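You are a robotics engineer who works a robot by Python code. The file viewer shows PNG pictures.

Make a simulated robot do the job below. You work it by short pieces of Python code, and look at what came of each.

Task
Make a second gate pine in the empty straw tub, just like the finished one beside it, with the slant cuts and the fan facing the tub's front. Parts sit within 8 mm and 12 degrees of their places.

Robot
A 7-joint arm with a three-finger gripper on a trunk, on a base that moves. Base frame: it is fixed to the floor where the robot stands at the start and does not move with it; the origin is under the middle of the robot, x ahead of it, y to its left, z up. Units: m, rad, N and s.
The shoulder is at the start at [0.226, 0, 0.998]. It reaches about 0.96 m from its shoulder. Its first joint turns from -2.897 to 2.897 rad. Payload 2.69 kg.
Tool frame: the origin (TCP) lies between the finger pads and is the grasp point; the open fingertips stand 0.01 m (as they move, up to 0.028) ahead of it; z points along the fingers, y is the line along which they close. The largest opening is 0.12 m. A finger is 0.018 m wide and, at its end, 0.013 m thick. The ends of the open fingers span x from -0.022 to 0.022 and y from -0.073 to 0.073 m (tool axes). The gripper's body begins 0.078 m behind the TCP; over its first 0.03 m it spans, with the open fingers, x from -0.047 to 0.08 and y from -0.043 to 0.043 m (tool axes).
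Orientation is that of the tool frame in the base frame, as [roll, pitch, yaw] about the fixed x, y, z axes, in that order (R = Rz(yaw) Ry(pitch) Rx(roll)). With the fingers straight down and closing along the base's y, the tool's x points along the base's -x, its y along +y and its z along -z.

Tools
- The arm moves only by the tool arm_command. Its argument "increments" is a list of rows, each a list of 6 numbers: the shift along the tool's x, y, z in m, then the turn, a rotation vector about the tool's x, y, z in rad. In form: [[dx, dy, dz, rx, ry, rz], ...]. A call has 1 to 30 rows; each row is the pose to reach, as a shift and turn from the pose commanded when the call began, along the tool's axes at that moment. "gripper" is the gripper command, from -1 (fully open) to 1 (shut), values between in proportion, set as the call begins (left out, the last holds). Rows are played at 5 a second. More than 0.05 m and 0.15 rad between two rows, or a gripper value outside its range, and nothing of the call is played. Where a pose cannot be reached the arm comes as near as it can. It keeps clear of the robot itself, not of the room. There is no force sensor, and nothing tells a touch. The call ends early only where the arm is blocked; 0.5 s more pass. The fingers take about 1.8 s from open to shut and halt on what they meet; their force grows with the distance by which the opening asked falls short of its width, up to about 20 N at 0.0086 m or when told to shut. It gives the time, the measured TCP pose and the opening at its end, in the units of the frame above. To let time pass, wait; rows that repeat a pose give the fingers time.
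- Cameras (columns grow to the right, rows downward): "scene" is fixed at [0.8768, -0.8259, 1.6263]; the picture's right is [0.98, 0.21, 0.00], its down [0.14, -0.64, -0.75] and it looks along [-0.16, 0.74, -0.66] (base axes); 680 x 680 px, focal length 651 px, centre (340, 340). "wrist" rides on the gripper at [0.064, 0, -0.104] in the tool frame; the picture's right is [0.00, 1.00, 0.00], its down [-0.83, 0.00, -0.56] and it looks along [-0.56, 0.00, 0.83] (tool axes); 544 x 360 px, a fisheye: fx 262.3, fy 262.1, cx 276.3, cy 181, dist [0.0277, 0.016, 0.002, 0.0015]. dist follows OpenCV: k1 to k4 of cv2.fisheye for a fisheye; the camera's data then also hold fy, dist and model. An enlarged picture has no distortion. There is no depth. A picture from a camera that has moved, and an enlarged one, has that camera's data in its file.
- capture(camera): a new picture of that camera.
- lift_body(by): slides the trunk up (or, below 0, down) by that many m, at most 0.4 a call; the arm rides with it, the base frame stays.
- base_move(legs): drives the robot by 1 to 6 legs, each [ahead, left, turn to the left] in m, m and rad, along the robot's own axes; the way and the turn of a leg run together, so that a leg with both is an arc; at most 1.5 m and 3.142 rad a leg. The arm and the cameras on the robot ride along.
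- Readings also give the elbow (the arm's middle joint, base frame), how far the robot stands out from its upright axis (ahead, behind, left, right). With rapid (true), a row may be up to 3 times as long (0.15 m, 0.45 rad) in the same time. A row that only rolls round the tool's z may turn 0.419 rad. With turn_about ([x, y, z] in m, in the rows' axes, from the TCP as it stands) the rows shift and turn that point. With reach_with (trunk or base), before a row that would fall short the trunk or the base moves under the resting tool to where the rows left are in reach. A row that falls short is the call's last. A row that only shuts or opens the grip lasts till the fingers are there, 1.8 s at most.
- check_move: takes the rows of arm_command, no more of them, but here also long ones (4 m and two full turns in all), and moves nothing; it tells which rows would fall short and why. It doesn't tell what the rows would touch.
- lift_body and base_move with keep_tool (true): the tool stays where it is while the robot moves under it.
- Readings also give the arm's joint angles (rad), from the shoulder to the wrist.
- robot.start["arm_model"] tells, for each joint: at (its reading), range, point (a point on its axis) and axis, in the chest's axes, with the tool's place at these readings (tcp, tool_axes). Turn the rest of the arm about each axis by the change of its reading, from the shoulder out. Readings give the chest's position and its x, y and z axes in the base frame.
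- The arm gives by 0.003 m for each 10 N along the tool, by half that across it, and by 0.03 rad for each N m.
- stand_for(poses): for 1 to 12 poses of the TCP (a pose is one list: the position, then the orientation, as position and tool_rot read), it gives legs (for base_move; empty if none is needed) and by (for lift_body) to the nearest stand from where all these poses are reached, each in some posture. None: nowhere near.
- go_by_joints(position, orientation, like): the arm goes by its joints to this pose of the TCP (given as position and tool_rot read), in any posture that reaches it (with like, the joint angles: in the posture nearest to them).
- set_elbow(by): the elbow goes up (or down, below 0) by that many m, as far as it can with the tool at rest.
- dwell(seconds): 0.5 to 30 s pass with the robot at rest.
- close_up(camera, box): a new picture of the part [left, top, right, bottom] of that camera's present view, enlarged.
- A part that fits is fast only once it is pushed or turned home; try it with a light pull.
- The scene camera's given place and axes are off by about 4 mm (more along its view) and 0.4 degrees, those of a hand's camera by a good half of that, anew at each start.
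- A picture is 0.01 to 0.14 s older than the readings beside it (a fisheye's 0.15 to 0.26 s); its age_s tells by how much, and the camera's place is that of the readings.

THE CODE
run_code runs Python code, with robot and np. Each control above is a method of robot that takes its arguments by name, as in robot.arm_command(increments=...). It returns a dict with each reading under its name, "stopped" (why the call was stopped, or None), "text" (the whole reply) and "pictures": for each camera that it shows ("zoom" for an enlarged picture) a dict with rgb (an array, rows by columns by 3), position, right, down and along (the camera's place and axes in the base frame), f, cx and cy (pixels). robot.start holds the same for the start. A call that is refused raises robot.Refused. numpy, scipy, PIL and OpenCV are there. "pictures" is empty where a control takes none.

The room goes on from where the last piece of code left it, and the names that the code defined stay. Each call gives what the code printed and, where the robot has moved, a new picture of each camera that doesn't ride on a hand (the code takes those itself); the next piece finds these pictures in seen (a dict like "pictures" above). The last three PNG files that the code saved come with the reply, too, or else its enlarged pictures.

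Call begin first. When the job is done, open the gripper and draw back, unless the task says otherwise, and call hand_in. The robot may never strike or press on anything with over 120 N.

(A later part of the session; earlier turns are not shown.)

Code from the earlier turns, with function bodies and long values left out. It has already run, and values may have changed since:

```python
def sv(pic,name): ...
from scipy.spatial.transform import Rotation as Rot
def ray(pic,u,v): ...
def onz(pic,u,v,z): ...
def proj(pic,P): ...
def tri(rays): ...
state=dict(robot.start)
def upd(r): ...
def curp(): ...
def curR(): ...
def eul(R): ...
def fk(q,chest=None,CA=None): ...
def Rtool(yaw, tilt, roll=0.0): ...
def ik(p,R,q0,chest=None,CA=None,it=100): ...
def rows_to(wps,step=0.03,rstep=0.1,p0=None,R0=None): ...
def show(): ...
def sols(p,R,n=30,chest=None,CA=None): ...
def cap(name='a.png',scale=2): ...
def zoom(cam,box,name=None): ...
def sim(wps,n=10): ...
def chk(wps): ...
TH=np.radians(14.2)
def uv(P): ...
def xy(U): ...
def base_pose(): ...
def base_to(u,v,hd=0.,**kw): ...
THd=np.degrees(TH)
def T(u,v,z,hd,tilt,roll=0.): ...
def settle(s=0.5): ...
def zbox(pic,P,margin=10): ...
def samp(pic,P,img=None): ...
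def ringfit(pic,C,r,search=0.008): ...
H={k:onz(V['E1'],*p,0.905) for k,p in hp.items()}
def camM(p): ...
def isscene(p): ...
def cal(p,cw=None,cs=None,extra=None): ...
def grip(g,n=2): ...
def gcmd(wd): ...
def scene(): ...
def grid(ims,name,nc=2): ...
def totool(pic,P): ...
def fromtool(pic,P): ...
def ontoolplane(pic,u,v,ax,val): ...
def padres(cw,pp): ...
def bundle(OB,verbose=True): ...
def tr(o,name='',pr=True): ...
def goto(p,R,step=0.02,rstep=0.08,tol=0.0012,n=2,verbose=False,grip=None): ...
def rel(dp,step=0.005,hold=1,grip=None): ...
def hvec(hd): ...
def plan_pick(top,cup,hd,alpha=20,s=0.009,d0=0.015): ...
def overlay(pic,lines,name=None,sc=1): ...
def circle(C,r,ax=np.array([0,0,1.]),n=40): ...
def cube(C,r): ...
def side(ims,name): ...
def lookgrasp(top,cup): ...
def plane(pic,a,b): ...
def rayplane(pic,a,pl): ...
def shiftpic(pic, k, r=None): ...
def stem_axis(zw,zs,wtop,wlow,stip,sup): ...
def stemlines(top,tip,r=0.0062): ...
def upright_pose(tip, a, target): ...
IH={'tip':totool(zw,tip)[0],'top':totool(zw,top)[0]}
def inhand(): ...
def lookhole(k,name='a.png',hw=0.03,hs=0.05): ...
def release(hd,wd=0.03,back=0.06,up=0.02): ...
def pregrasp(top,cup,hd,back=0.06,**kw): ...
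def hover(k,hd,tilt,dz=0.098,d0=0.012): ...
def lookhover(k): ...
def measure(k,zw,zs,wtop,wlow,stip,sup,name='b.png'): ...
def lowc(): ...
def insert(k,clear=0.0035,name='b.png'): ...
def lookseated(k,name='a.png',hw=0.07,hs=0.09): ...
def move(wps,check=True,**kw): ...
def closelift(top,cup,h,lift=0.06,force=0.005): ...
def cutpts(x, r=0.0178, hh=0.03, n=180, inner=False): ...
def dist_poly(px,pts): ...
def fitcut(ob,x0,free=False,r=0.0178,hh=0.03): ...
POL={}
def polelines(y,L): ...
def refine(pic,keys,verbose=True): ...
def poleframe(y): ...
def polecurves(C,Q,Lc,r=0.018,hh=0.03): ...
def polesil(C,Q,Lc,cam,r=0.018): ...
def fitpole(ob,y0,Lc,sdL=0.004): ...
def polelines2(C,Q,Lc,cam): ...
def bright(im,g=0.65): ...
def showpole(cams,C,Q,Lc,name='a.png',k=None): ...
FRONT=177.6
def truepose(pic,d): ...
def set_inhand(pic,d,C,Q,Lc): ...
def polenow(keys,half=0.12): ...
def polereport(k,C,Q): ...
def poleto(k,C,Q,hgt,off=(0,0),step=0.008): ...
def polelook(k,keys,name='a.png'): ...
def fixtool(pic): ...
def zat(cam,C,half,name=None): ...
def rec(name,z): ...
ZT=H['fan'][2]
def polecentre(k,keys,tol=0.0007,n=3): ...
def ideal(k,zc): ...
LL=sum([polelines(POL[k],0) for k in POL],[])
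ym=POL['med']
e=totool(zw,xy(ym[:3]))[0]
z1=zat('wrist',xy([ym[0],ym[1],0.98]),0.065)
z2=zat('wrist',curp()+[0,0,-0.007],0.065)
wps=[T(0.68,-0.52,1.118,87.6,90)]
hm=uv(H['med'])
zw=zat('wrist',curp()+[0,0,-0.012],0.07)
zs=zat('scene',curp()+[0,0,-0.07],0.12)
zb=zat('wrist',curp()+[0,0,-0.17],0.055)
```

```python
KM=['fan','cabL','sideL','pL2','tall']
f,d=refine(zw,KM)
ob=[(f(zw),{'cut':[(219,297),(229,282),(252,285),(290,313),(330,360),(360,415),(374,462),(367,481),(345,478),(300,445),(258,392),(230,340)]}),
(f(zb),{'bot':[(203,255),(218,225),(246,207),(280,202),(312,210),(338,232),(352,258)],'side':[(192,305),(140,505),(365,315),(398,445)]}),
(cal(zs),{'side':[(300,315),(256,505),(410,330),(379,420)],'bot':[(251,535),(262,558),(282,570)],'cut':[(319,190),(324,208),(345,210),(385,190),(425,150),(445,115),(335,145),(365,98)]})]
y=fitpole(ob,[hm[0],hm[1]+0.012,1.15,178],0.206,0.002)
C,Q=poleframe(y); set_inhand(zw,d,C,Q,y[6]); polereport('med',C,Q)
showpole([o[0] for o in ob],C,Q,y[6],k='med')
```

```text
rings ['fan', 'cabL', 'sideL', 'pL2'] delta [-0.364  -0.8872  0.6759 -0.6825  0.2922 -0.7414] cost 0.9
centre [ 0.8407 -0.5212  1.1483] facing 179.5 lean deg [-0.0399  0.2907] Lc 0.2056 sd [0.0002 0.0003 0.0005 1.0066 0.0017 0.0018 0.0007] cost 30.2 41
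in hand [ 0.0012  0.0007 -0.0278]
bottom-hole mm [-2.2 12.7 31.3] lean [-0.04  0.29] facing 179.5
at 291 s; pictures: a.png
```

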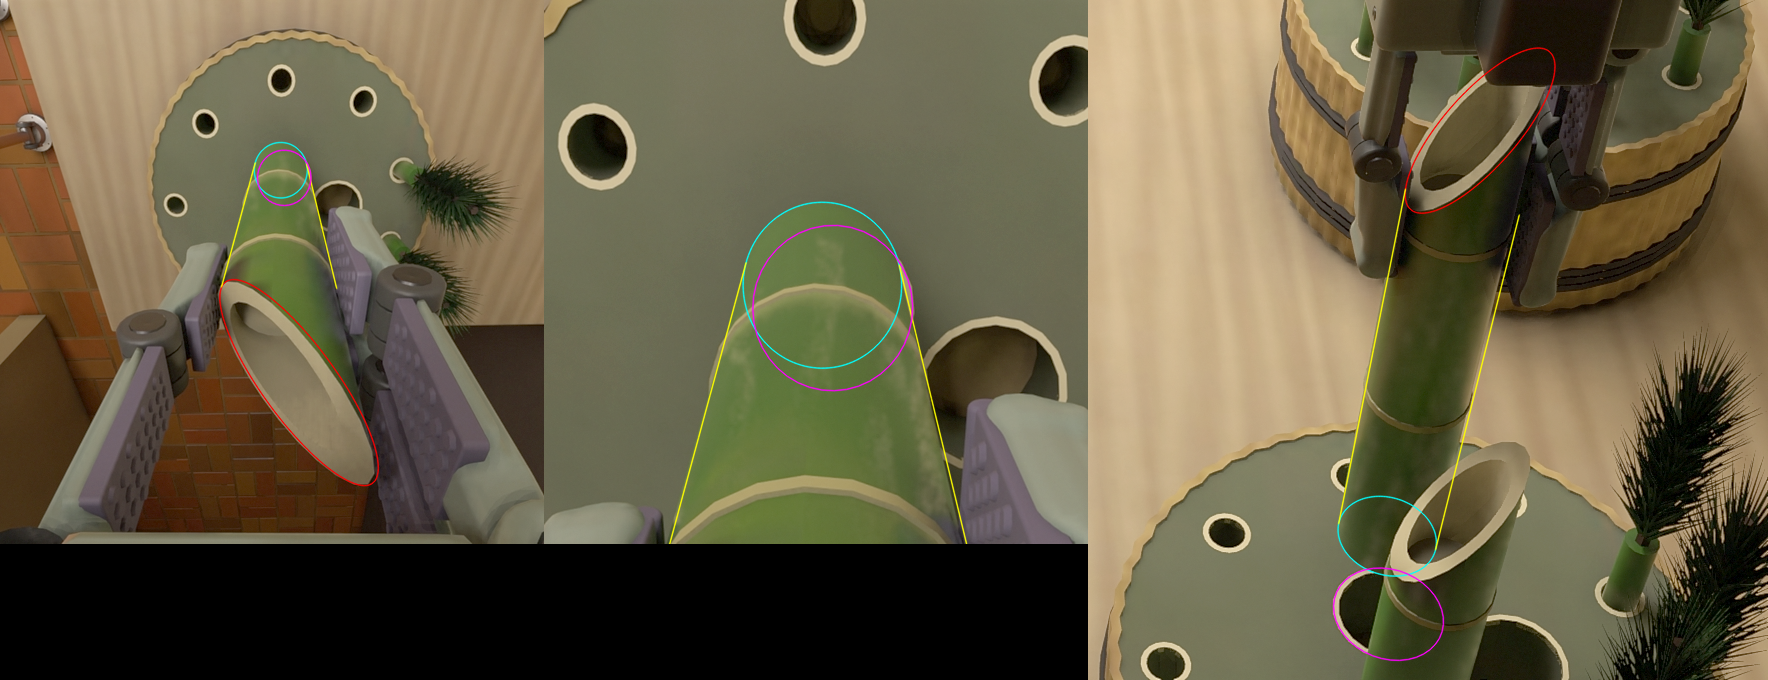

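```python
poleto('med',C,Q,0.009,off=(0,0.002),step=0.006)
ok=polecentre('med',KM); print(ok)
C,Q=polelook('med',KM)
```

```text
rings ['fan', 'cabL', 'sideL', 'pL2'] delta [-0.6026 -0.7558 -0.3848 -0.5655  0.4072  0.5246] cost 0.7
bottom-hole mm [-0.3  1.7 10.1] lean [-0.04  0.21] facing 177.6
rings ['fan', 'cabL', 'sideL', 'pL2'] delta [-0.6959  0.7932  0.7477  0.5144  0.7592  1.984 ] cost 1.6
bottom-hole mm [0.2 0.3 9.7] lean [-0.09  0.24] facing 177.6
True
rings ['fan', 'cabL', 'sideL', 'pL2'] delta [-0.6953  0.794   0.7465  0.5072  0.7663  1.9821] cost 1.6
bottom-hole mm [0.2 0.3 9.7] lean [-0.09  0.24] facing 177.6
at 295 s; pictures: scene, a.png
```

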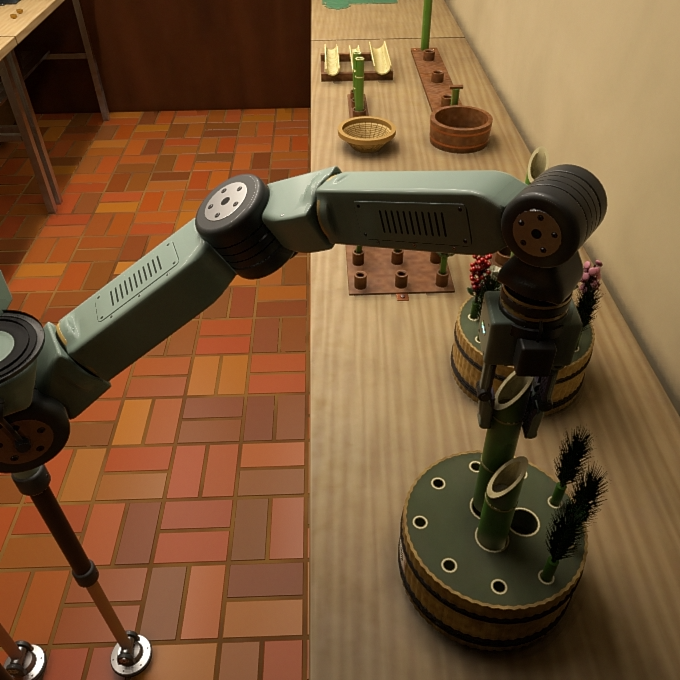

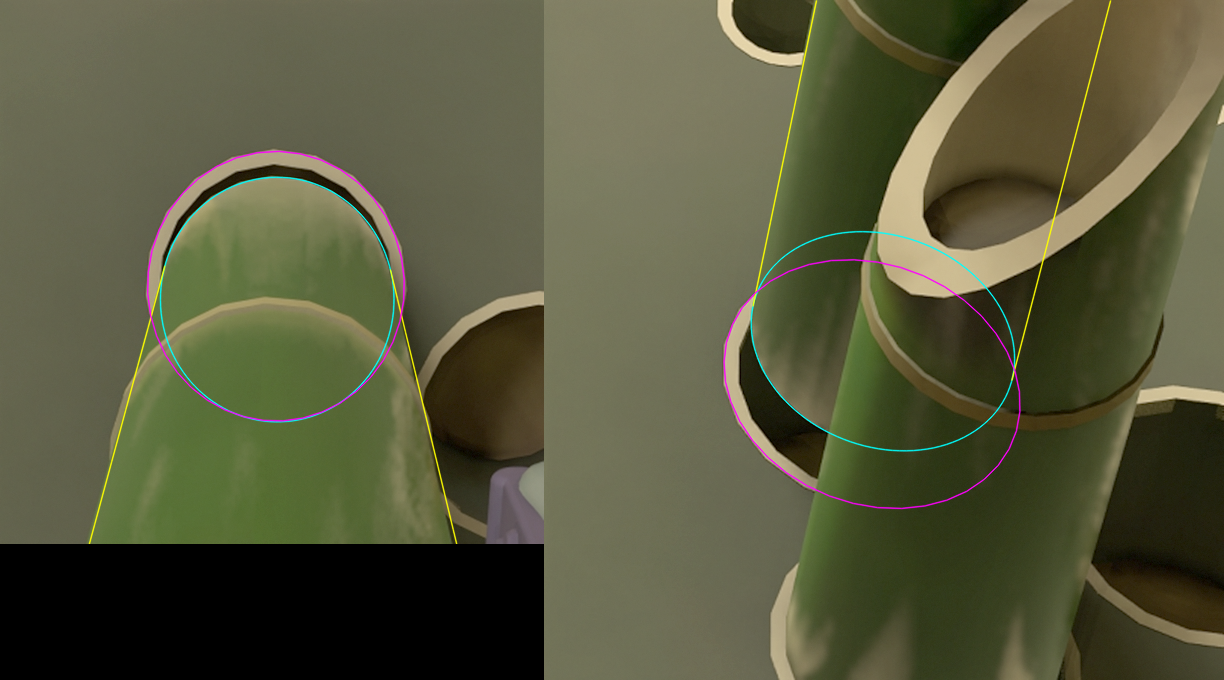

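```python
rel([0,0,-0.005],step=0.003,hold=2); settle()
ok=polecentre('med',KM); print(ok)
assert ok
rel([0,0,-0.017],step=0.003,hold=2); settle(); print(state['opening'])
C,Q=polelook('med',KM)
```

```text
rings ['fan', 'cabL', 'sideL', 'pL2'] delta [ 0.2494 -0.8203  0.9118 -0.6085  0.0015  1.6583] cost 1.3
bottom-hole mm [0.3 0.1 5.5] lean [-0.    0.18] facing 177.6
True
0.0354
rings ['fan', 'cabL', 'sideL', 'pL2'] delta [ 0.1943 -0.5054  0.4656 -0.2622 -0.1241  0.1434] cost 0.3
bottom-hole mm [  0.6  -0.5 -11.7] lean [0.01 0.26] facing 177.6
at 298 s; pictures: scene, a.png
```

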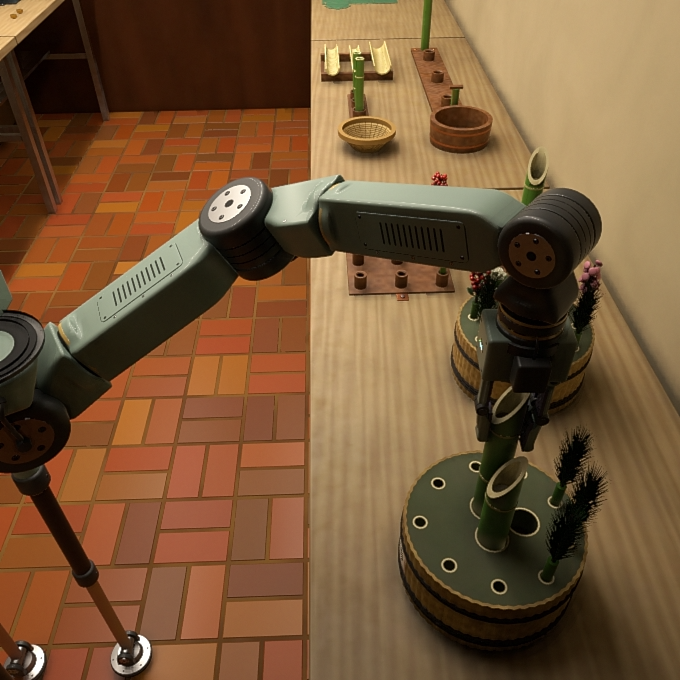

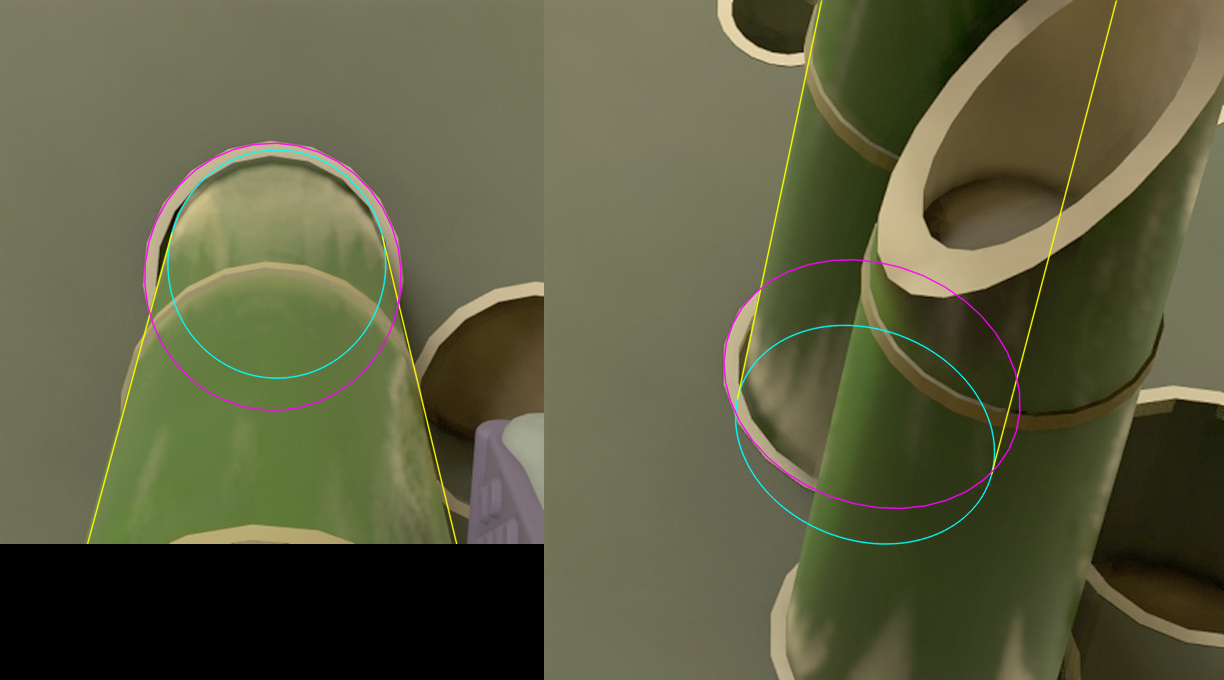

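```python
rel(xy([-0.0004,0.0003,-0.024]),step=0.003,hold=2); settle(); print(state['opening'])
C,Q=polelook('med',KM,'b.png'); print('centre z',C[2])
assert abs(C[2]-1.081)<0.003
grip(gcmd(0.040),n=3); grip(gcmd(0.051),n=2); settle()
rel([0,0,0.06],step=0.012); rel(xy([0.002,0.06,0.0]),step=0.012); settle(); show()
z=zat('wrist',xy([0.85,-0.54,0.98]),0.14); zs=zat('scene',xy([0.85,-0.55,1.01]),0.12)
f,d=refine(z,KM)
Ci,Qi=ideal('med',1.080); showpole([f(z),zs],Ci,Qi,1.080-ZT,'a.png')
```

```text
0.0354
rings ['fan', 'cabL', 'sideL', 'pL2'] delta [-0.7172 -1.0579  0.9345 -0.5899  0.564  -0.1963] cost 1.4
bottom-hole mm [  0.4  -0.2 -36.2] lean [-0.06  0.25] facing 177.6
centre z 1.0807866469257437
t 307.0 p [ 0.9365 -0.2533  1.1113] rot [ 3.141 -0.002  1.747] open 0.0512 q [-0.579  2.087  1.47   1.065  1.152  1.894 -2.08 ] elbow [0.6084, -0.1745, 1.2205] base [0.1521, -0.4331, 0.25]
rings ['cabL', 'sideL', 'pL2'] delta [-1.003  -1.6046  0.4403 -1.3246  0.8567  0.1168] cost 2.2
at 307 s; pictures: scene, b.png, a.png
```

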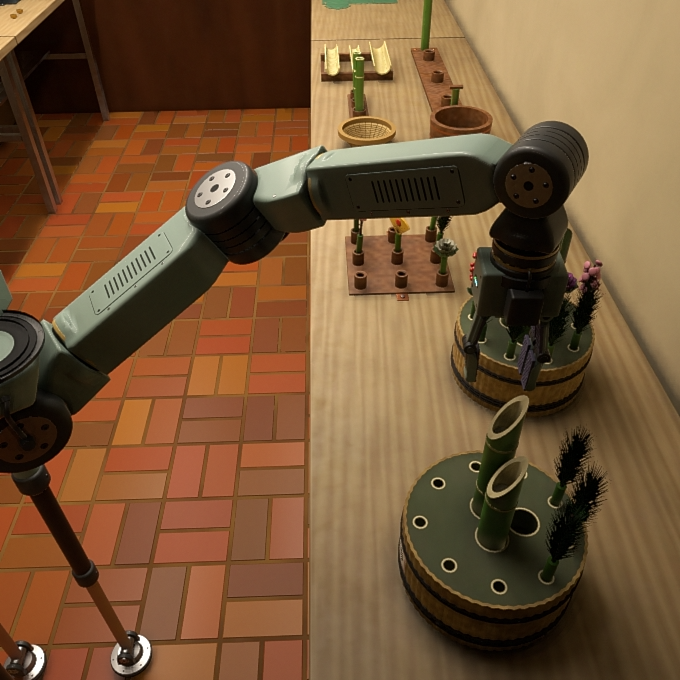

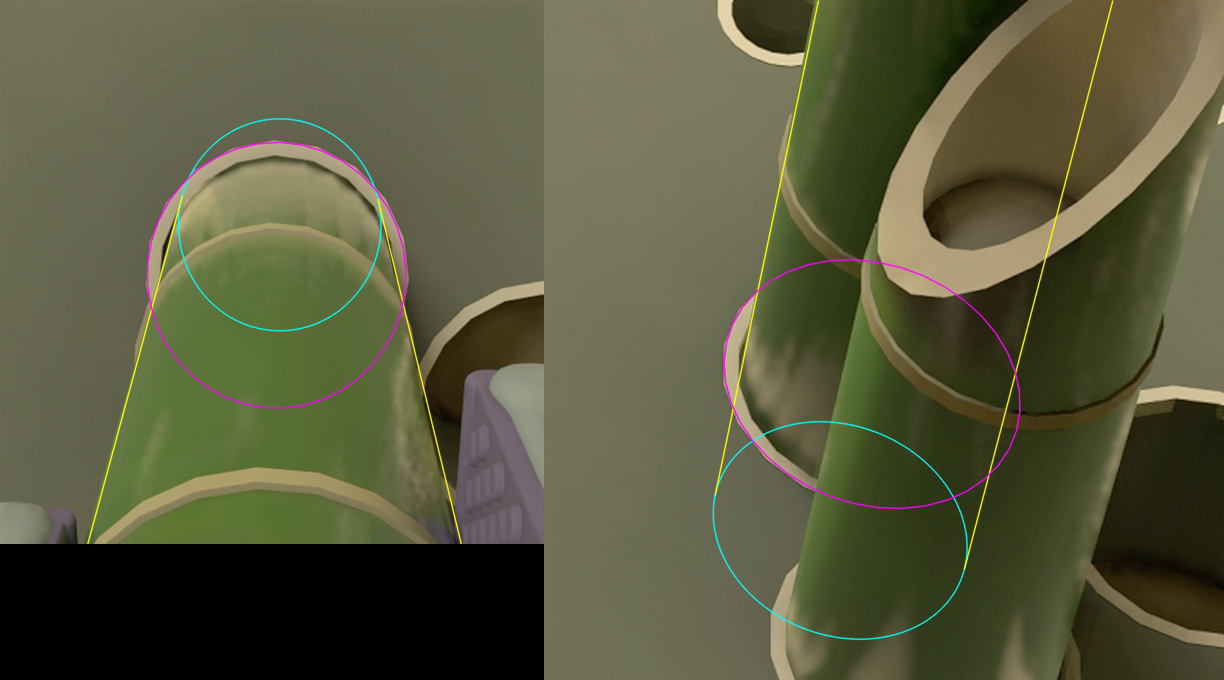

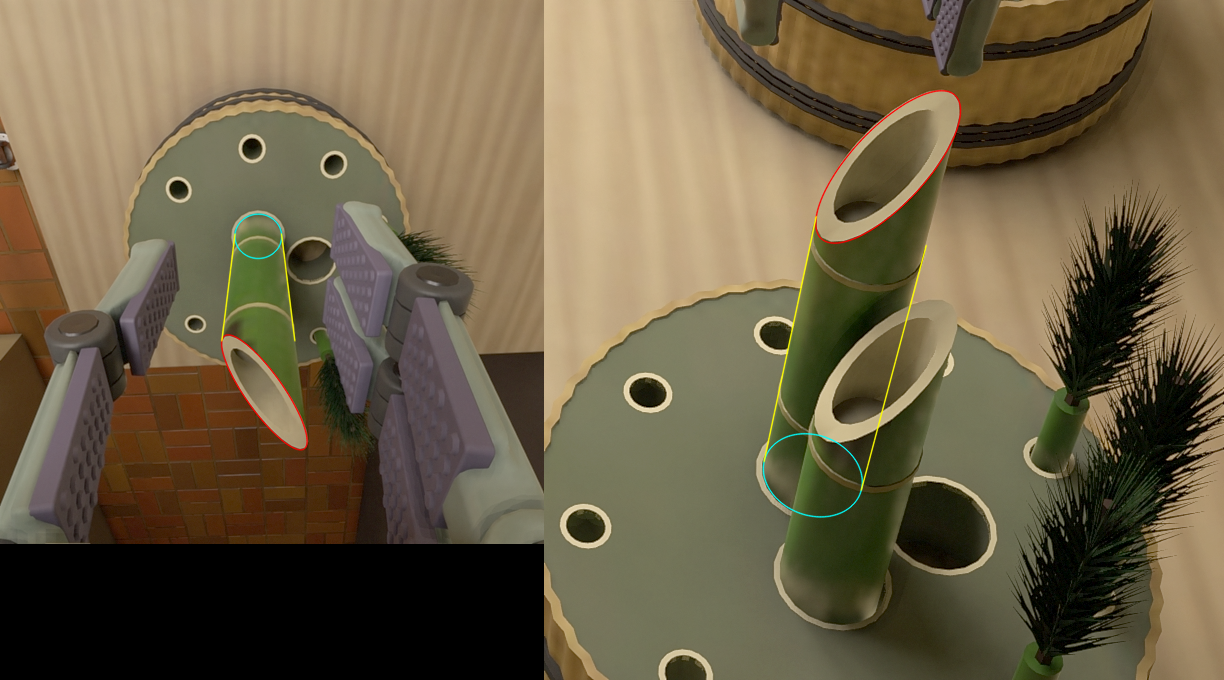

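```python
base_to(-0.10,-0.46); print(uv(curp()))
wps=[T(0.70,-0.42,1.14,50,70),T(0.70,-0.30,1.2,40,42)]
sim(wps); move(wps,rstep=0.12,grip=gcmd(0.06))
base_to(-0.10,-0.13); print(uv(curp()))
yt=POL['tall']
hdT=46; RT=Rtool(hdT+THd,40); zc=1.098-(1.130-yt[2])
pT=xy([yt[0],yt[1],zc])-0.005*RT[:,2]; print(uv(pT))
ch=np.array(state['chest position'])+xy([0.32,0,0]); CA=np.array(state['chest axes']).T
q=np.array(state['joint angles'])
for dz in (0.12,0.06,0):
    q,e=ik(pT+[0,0,dz],RT,q,ch,CA); P=fk(q,ch,CA)[2]; print(q,e,uv(P[3]),uv(P[5]))
```

```text
base uv [-0.0996 -0.4589  0.    ] 0.12390116156650466 stopped None
[ 0.7061 -0.4751  1.1105]
[-0.7398  2.1642  1.4068  1.3133  1.3779  1.8317 -1.4763] 0.0001 [ 0.4268 -0.1856  1.2447]
[-1.1113  2.1618  1.2273  1.633   1.7612  1.6153 -1.277 ] 0.0 [ 0.3289 -0.1343  1.2491]
err mm [-0.304   0.5184  2.7   ] deg [-0.233   0.0448  0.0635]
t 311.3 p [ 0.7519 -0.1186  1.2027] rot [ 3.139 -0.834  0.949] open 0.0602 q [-1.051  2.042  1.126  1.62   1.887  1.747 -1.236] elbow [0.3499, -0.1206, 1.2133] base [0.0173, -0.4711, 0.248]
base uv [-0.0993 -0.1352  0.    ] -0.041466429216242995 stopped None
[0.7023 0.0233 1.2013]
[1.0462 0.081  1.037 ]
[-1.073   1.9818  1.2403  1.5965  2.0039  1.6759 -1.278 ] 5.7783982989108e-05 [0.6322 0.1346 1.1904] [ 0.9209 -0.0488  1.3083]
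[-1.1008  1.9071  1.306   1.7083  2.0658  1.6421 -1.3679] 5.0068977872499164e-05 [0.6304 0.1494 1.1636] [ 0.921  -0.0487  1.2483]
[-1.1172  1.8352  1.3868  1.7919  2.1423  1.6063 -1.4499] 4.270393642326116e-05 [0.6303 0.1602 1.1364] [ 0.921  -0.0487  1.1883]
at 315 s; pictures: scene
```

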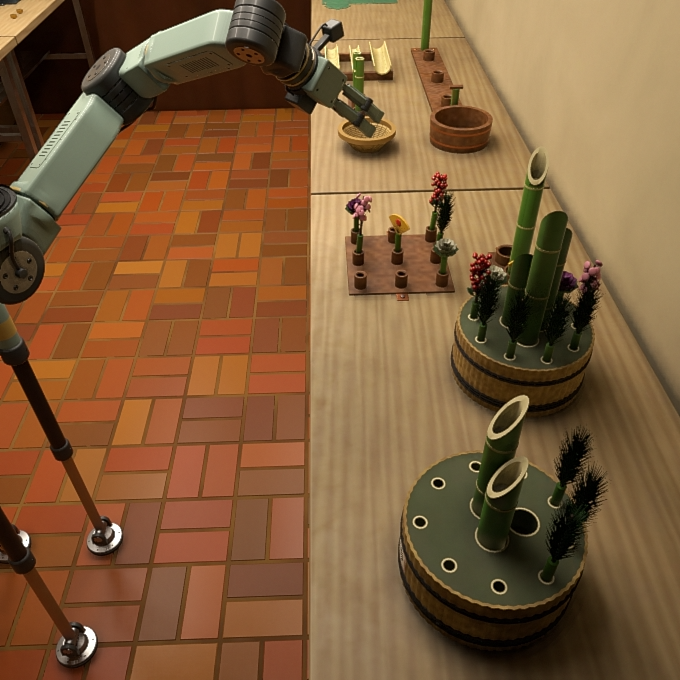

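```python
base_to(0.22,-0.13); print(uv(curp()))
wps=[(pT-0.07*RT[:,2]+[0,0,0.05],RT),(pT-0.06*RT[:,2],RT)]
sim(wps); move(wps,step=0.02); goto(*wps[-1],verbose=True,n=1); settle()
zw=zat('wrist',xy([yt[0],yt[1],1.04]),0.085); zs=zat('scene',xy([yt[0]-0.05,yt[1]-0.05,1.08]),0.16)
side([overlay(zw,LL[2:4]),overlay(zs,LL[2:4])],'a.png')
```

```text
base uv [ 0.2234 -0.1311  0.    ] -0.21934031315497984 stopped None
[1.0252 0.0259 1.2013]
[-1.1161  1.9714  1.2161  1.8078  1.9778  1.7537 -1.4346] 0.0001 [0.5694 0.2951 1.1883]
[-1.1299  1.9015  1.3002  1.8825  2.0516  1.7093 -1.5019] 0.0001 [0.5681 0.3068 1.1624]
err mm [0.7503 0.4696 1.2028] deg [ 0.1069  0.2613 -0.05  ]
t 318.9 p [0.9723 0.2958 1.0768] rot [-3.134 -0.872  1.044] open 0.0602 q [-1.129  1.909  1.304  1.881  2.044  1.709 -1.501] elbow [0.5658, 0.3056, 1.1648] base [0.2481, -0.0721, 0.244]
goto err mm [ 0.3 -0.4  1.7] deg [-0.43  0.14 -0.15]
at 321 s; pictures: scene, a.png
```

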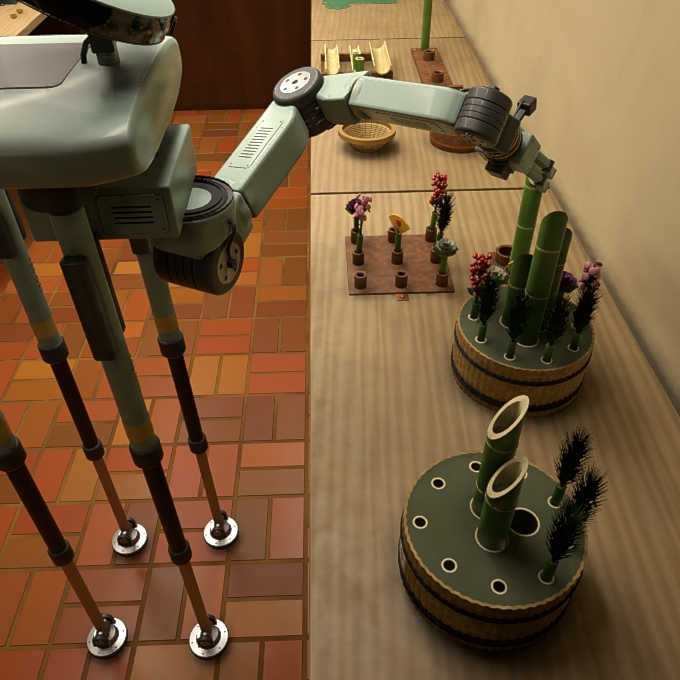

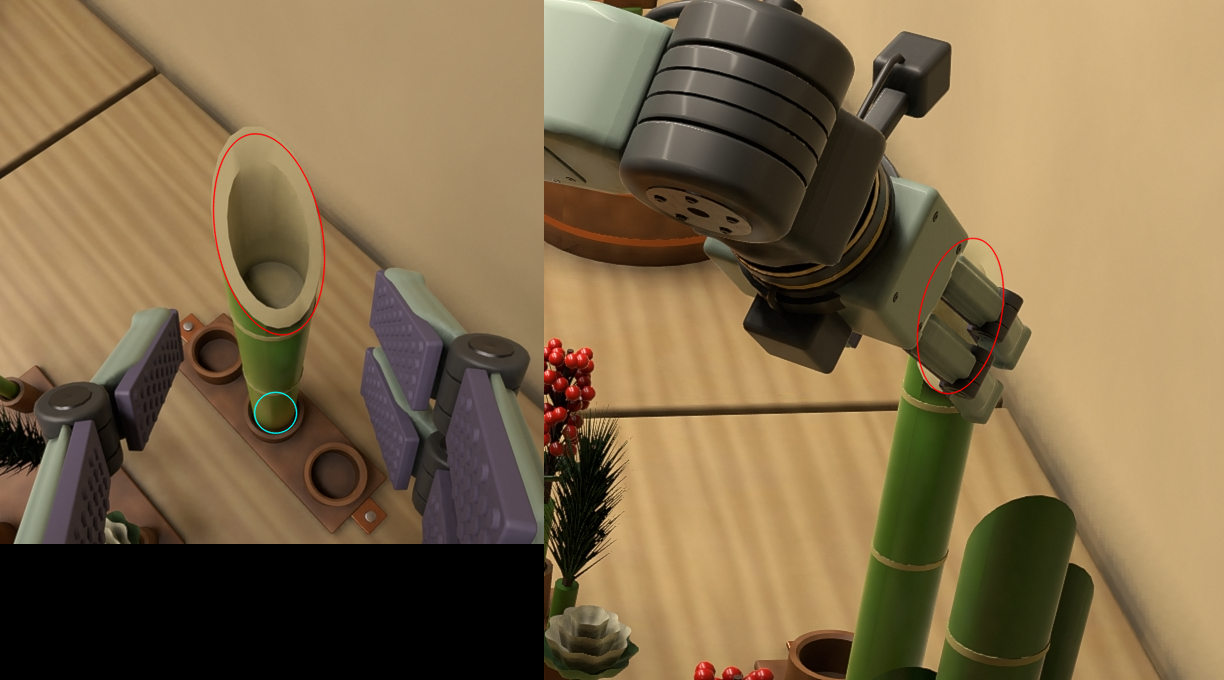

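```python
goto(pT,RT,step=0.01,verbose=True,n=1); settle()
zw=zat('wrist',xy([yt[0],yt[1],1.04]),0.075)
e=totool(zw,xy([yt[0],yt[1],zc]))[0]; print(e)
if abs(e[1])>0.001: rel(curR()@np.array([0,e[1],0]),hold=2)
grip(gcmd(0.041)); grip(gcmd(0.025),n=4); settle(); print(state['opening'])
z1=zat('wrist',xy([yt[0],yt[1],1.04]),0.075)
rel([0,0,0.035],step=0.006); settle(); print(state['opening'])
rel([0,0,0.03],step=0.01); settle(); print(state['opening'])
z2=zat('wrist',curp()+[0,0,0.003],0.075); zs=zat('scene',curp()+[0,0,-0.08],0.18)
side([overlay(zw,LL[2:4]),overlay(z1,LL[2:4]),z2['rgb']],'a.png'); sv(zs,'b.png')
```

```text
goto err mm [ 0.5 -0.7 -1.5] deg [0.14 0.2  0.36]
[ 0.0014 -0.      0.0034]
0.035
0.035
0.035
at 331 s; pictures: scene, a.png, b.png
```

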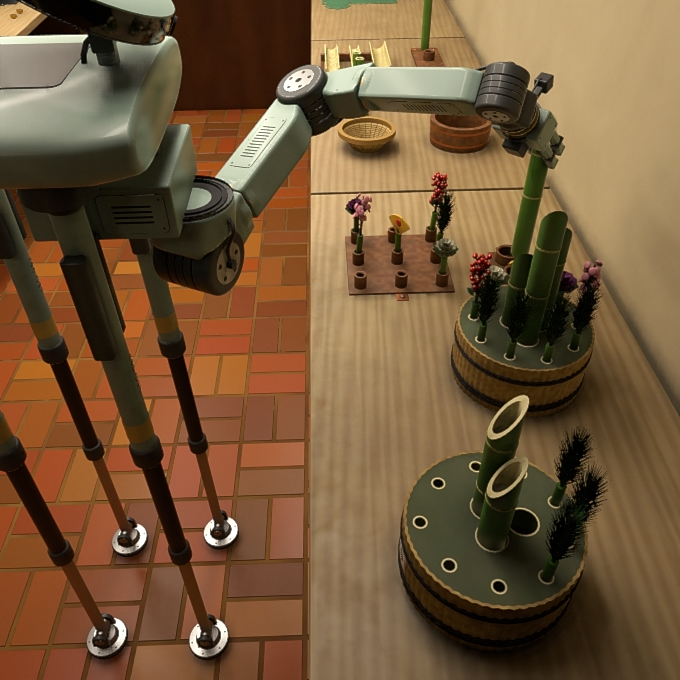

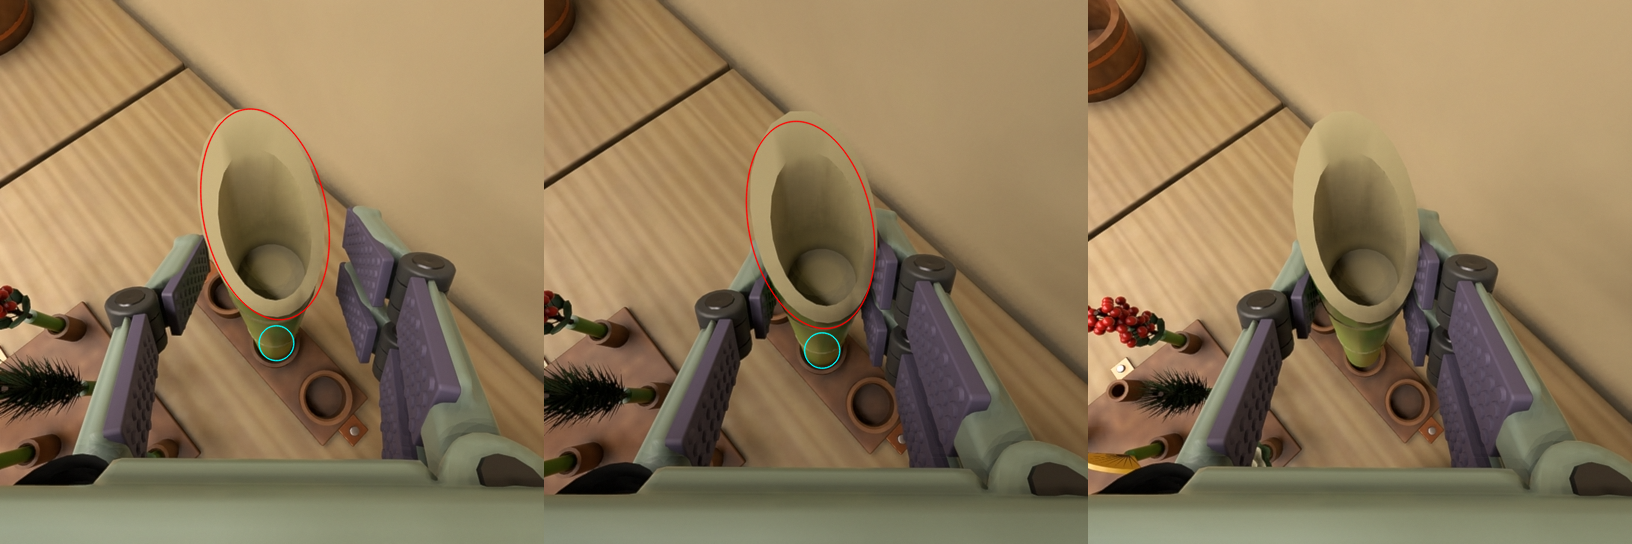

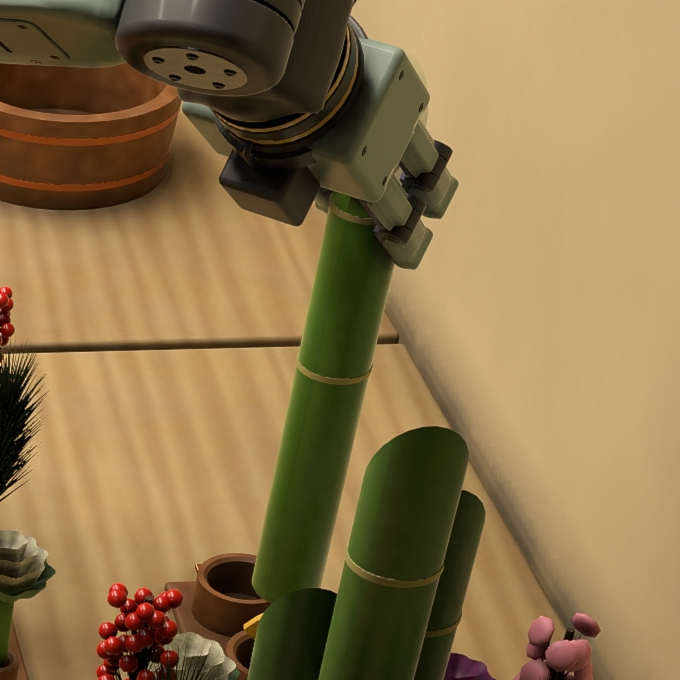

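```python
wps=[T(1.04,0.06,1.24,40,40),T(1.0,0.0,1.29,10,40)]
sim(wps); move(wps,step=0.018,rstep=0.06)
base_to(-0.06,-0.13); print(uv(curp()))
base_to(-0.06,-0.46); print(uv(curp()))
wps=[T(0.70,-0.47,1.25,-27.4,40),T(0.77,-0.48,1.20,-27.4,40)]
sim(wps); move(wps,step=0.015,rstep=0.06); settle(); print(state['opening'])
zw=zat('wrist',curp()+[0,0,0.0],0.085); zs=zat('scene',curp()+[0,0,-0.06],0.15)
zb=zat('wrist',curp()+[0,0,-0.17],0.07)
side([bright(zw['rgb']),bright(zb['rgb']),bright(zs['rgb'])],'a.png')
```

```text
[-1.0552  2.0872  1.1343  1.4813  1.8983  1.6891 -1.1156] 0.0 [0.582  0.2685 1.2274]
[-1.1506  2.0148  0.8521  1.5722  1.6847  1.5988 -0.7195] 0.0 [0.5505 0.2882 1.2123]
err mm [-0.9453 -0.6074 -0.2   ] deg [-0.0691  0.0106  0.0808]
t 334.7 p [0.9685 0.2447 1.2898] rot [ 3.14  -0.872  0.425] open 0.035 q [-1.126  1.986  0.822  1.578  1.721  1.639 -0.719] elbow [0.559, 0.2899, 1.2035] base [0.2481, -0.0721, 0.244]
base uv [-0.0602 -0.1309  0.    ] 0.2183949527328319 stopped None
[0.711  0.0061 1.289 ]
base uv [-0.0622 -0.4595  0.    ] -0.10678177556157405 stopped None
[ 0.7118 -0.3274  1.2891]
[-0.9757  1.8072  0.7469  1.6987  1.5144  1.5208 -0.3816] 0.0 [ 0.4124 -0.0905  1.1458]
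[-0.8877  1.7445  0.8787  1.6137  1.6219  1.4165 -0.3157] 0.0 [ 0.4453 -0.0993  1.1208]
err mm [ 0.0795 -1.7529  0.6   ] deg [ 0.147  -0.1131  0.1664]
t 344.6 p [ 0.8643 -0.2782  1.2006] rot [-3.137 -0.874 -0.231] open 0.035 q [-0.892  1.754  0.883  1.611  1.616  1.41  -0.318] elbow [0.4442, -0.1016, 1.1211] base [0.0555, -0.4651, 0.242]
0.035
at 345 s; pictures: scene, a.png
```

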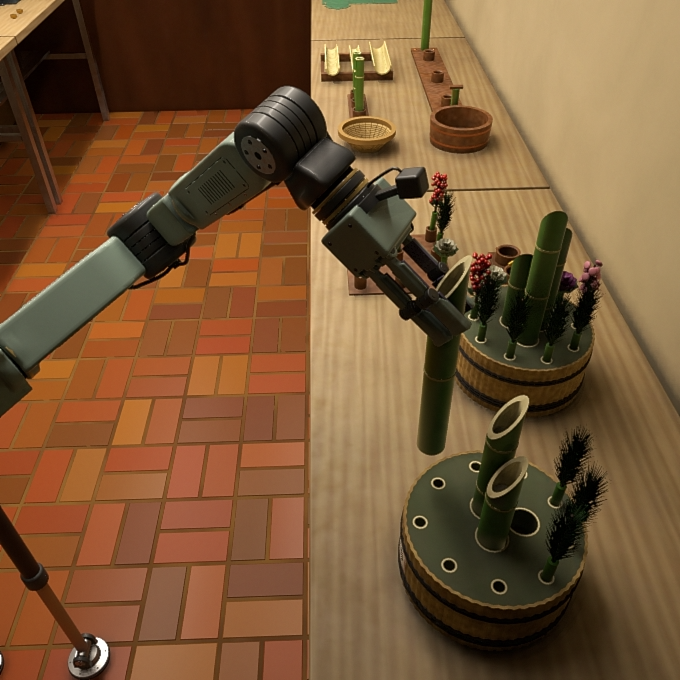

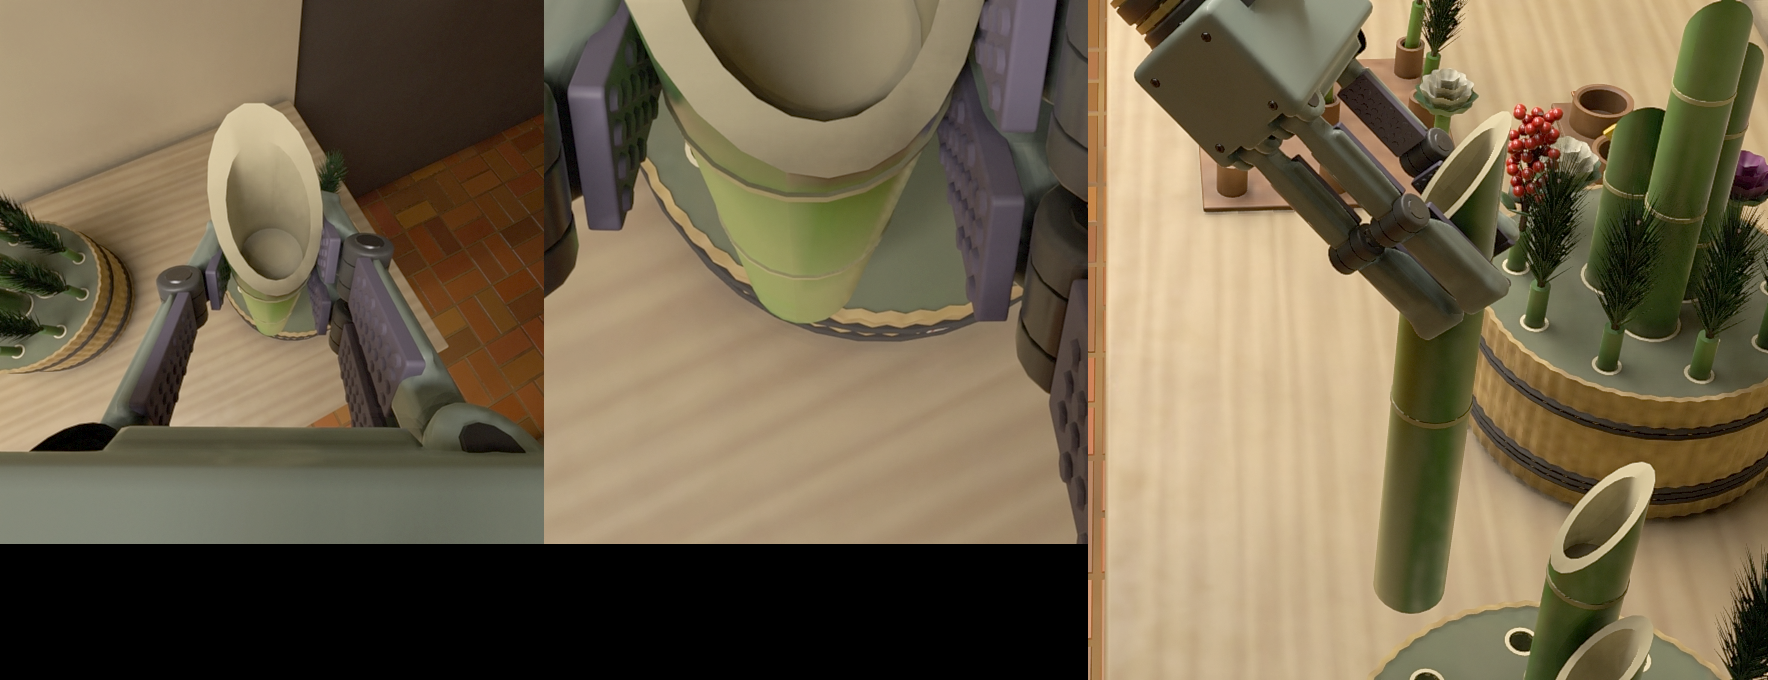

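```python
zc2=zat('wrist',curp()+[0,0,0.028],0.038); sv(zc2,'b.png')
ob=[(cal(zw),{'cut':[(255,103),(285,115),(312,155),(322,205),(318,250),(302,284),(278,295),(248,284),(220,245),(208,190),(213,140),(233,111)]}),
(cal(zb),{'bot':[(212,292),(228,312),(258,324),(286,316),(304,298)],'side':[(165,195),(195,262),(362,185),(322,268)]}),
(cal(zs),{'side':[(308,345),(287,565),(391,350),(360,575)],'bot':[(287,592),(300,608),(325,613),(347,606),(356,592)],'cut':[(420,112),(405,116),(375,138),(345,175),(333,197),(420,140),(400,178),(372,208)]})]
p=uv(curp())
y=fitpole(ob,[p[0]+0.003,p[1],1.229,178],0.256,0.002)
C,Q=poleframe(y); set_inhand(zw,np.zeros(6),C,Q,y[6]); polereport('tall',C,Q)
showpole([o[0] for o in ob],C,Q,y[6])
```

```text
centre [ 0.7736 -0.4837  1.2296] facing 176.4 lean deg [-0.3821 -0.7326] Lc 0.2564 sd [0.0002 0.0002 0.0002 1.0973 0.0011 0.0015 0.0006] cost 13.7 41
in hand [ 0.0254  0.0006 -0.0151]
bottom-hole mm [-108.6   77.8   61.8] lean [-0.38 -0.73] facing 176.4
at 345 s; pictures: b.png, a.png
```

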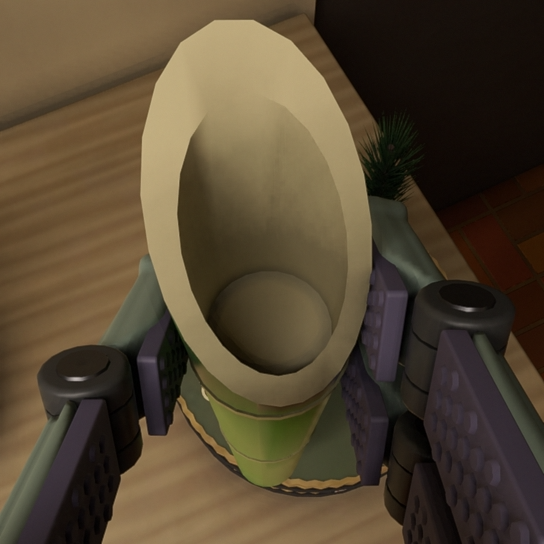

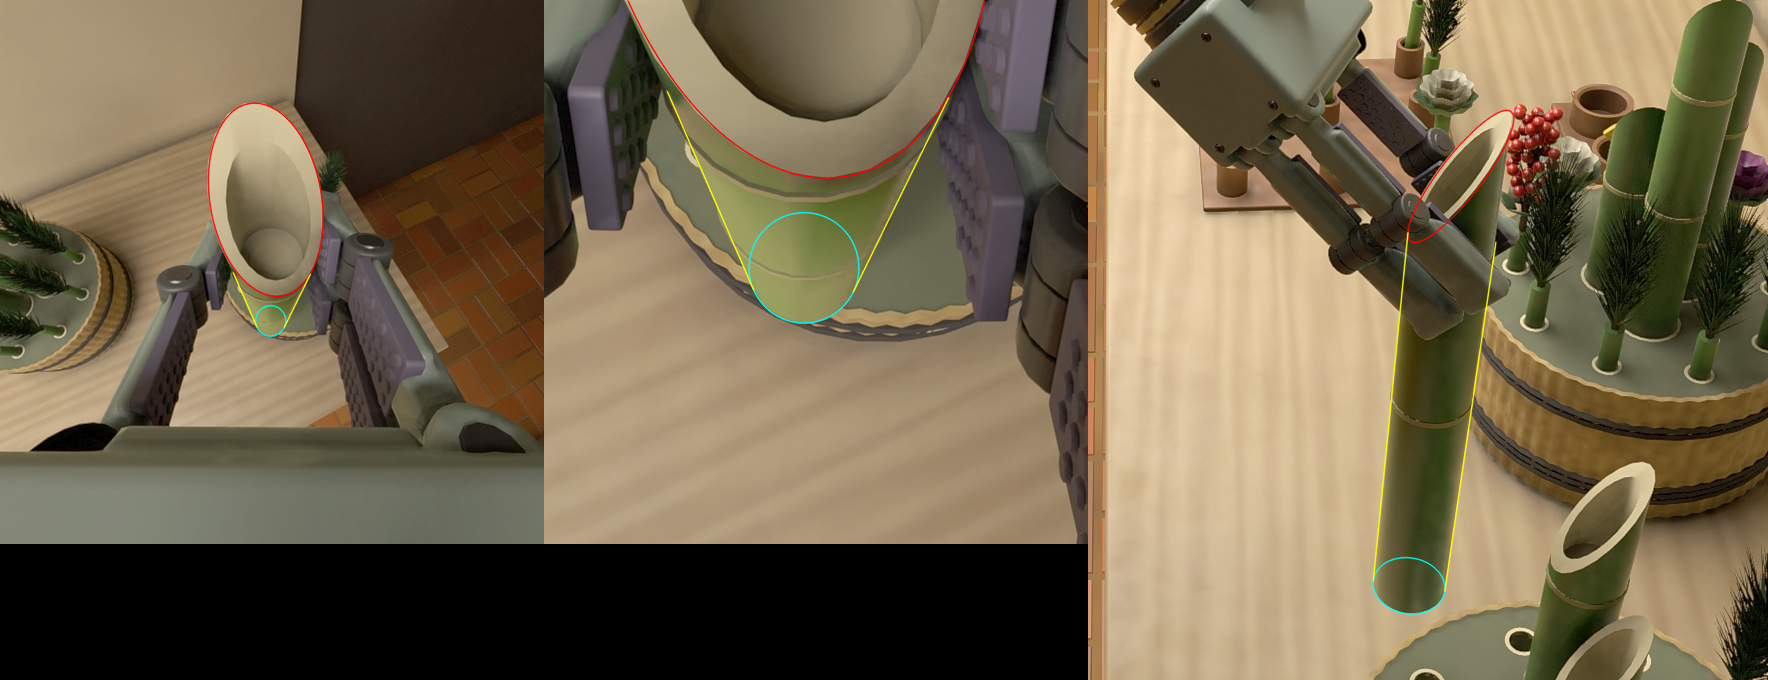

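```python
Qt=Rot.from_rotvec([0,0,TH+np.radians(FRONT)]).as_matrix()
def polepose(u,v,zb):
    R=Qt@IH['Q'].T; return xy([u,v,zb+IH['Lc']])-R@IH['C'],R
ht=uv(H['tall'])
move([polepose(0.775,-0.475,1.075)],step=0.018)
base_to(0.03,-0.46); print(uv(curp()))
wps=[polepose(0.893,-0.485,1.075),polepose(0.891,ht[1],1.075)]
sim(wps); move(wps,step=0.012); goto(*polepose(0.889,ht[1]-0.001,1.07),n=1,verbose=True); settle()
KT=['fan','cabL','cabR','sideL','sideR','pL2']
z=zat('wrist',curp()+[0,0,-0.2],0.2); f,d=refine(z,KT); p,R=truepose(z,d); C,Q=p+R@IH['C'],R@IH['Q']; polereport('tall',C,Q)
zs=zat('scene',xy([0.88,-0.558,1.06]),0.14); showpole([f(z),zs],C,Q,IH['Lc'],k='tall')
```

```text
err mm [1.1241 2.4066 0.1767] deg [-0.3447  0.0113 -0.1045]
t 346.8 p [ 0.8644 -0.2668  1.3024] rot [ 3.114 -0.874 -0.186] open 0.035 q [-0.806  1.953  0.819  1.297  1.522  1.511 -0.225] elbow [0.4579, -0.1393, 1.1904] base [0.0555, -0.4651, 0.242]
base uv [ 0.0285 -0.4597  0.    ] -0.11233903818810313 stopped None
[ 0.8635 -0.4694  1.3027]
[-0.7344  1.9705  0.8629  1.2051  1.5484  1.4872 -0.1902] 0.0 [ 0.5623 -0.1303  1.1967]
[-0.6295  2.0114  0.9199  1.2277  1.5818  1.4632 -0.3133] 0.0001 [ 0.5847 -0.1584  1.2083]
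err mm [ 0.776  -0.5592 -2.2233] deg [-0.2513  0.1098  0.0983]
t 350.9 p [ 0.9969 -0.3219  1.3   ] rot [ 3.116 -0.872 -0.184] open 0.035 q [-0.6    1.981  0.874  1.225  1.635  1.503 -0.314] elbow [0.5953, -0.1592, 1.1973] base [0.1434, -0.4384, 0.242]
goto err mm [-0.   0.1  0.2] deg [ 0.13  0.15 -0.21]
rings ['fan', 'cabL', 'cabR', 'sideL', 'pL2'] delta [-1.0215 -0.4573 -1.2478 -0.6901  1.2219  0.4989] cost 1.9
bottom-hole mm [  3.3   0.2 159. ] lean [ 0.24 -0.16] facing 177.6
at 352 s; pictures: scene, a.png
```

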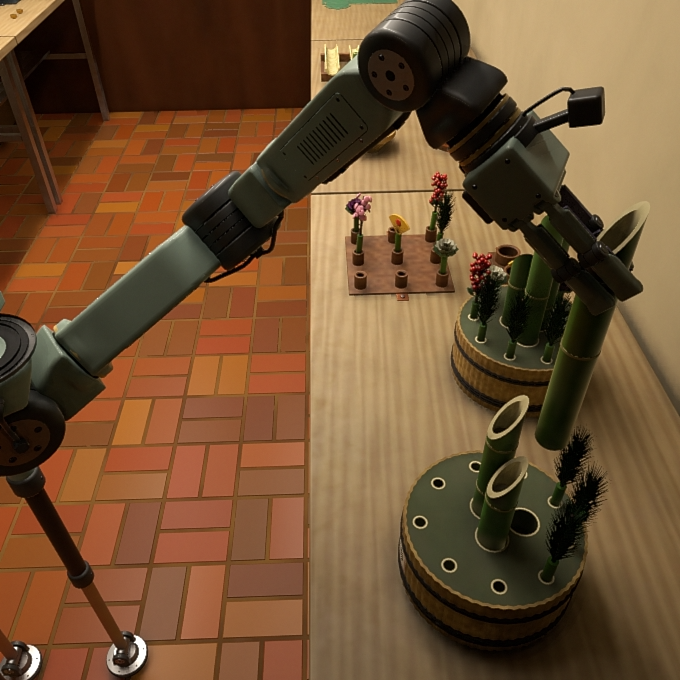

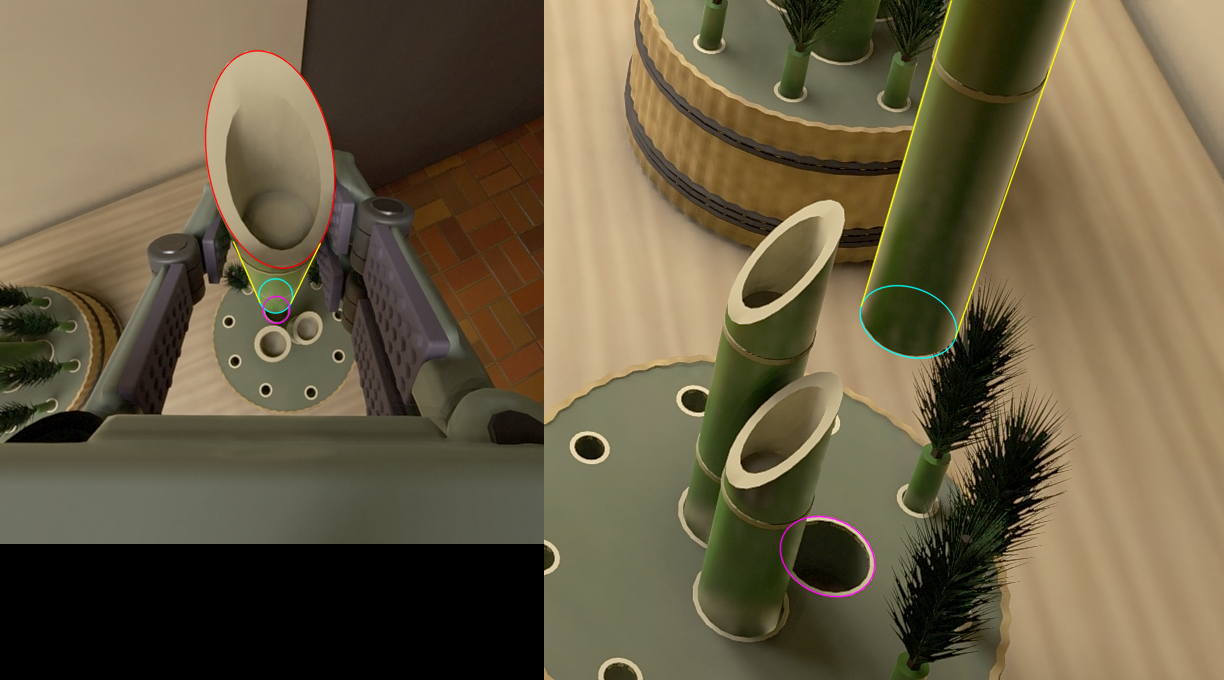

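```python
poleto('tall',C,Q,0.07,off=(0.003,0),step=0.01)
C,Q,f,z=polenow(KT,0.15); polereport('tall',C,Q)
poleto('tall',C,Q,0.009,off=(0.001,0),step=0.008)
_polenow=polenow
def polenow(keys,half=0.14): return _polenow(keys,half)
ok=polecentre('tall',KT); print(ok)
C,Q=polelook('tall',KT)
zs=zat('scene',xy([0.87,-0.55,1.14]),0.10); showpole([zs],C,Q,IH['Lc'],'b.png')
```

```text
rings ['fan', 'cabL', 'sideL', 'pL2'] delta [ 0.2254  0.6051  0.2378  0.7115 -0.1983 -0.5351] cost 0.4
bottom-hole mm [ 4.5  0.8 71. ] lean [-0.37 -0.15] facing 177.6
rings ['sideL', 'pL2'] delta [ 0.468   0.6858  0.4076  0.7676 -0.429  -0.1007] cost 0.6
bottom-hole mm [1.2 0.9 9.3] lean [ 0.02 -0.2 ] facing 177.6
rings ['sideL', 'pL2'] delta [-1.0721 -0.2434 -0.1025 -0.2604  0.8622  1.1359] cost 1.1
bottom-hole mm [-0.2 -0.3  9.2] lean [ 0.08 -0.28] facing 177.5
True
rings ['sideL', 'pL2'] delta [-1.0713 -0.2451 -0.0965 -0.2603  0.8614  1.1394] cost 1.1
bottom-hole mm [-0.2 -0.3  9.2] lean [ 0.08 -0.28] facing 177.5
at 359 s; pictures: scene, a.png, b.png
```

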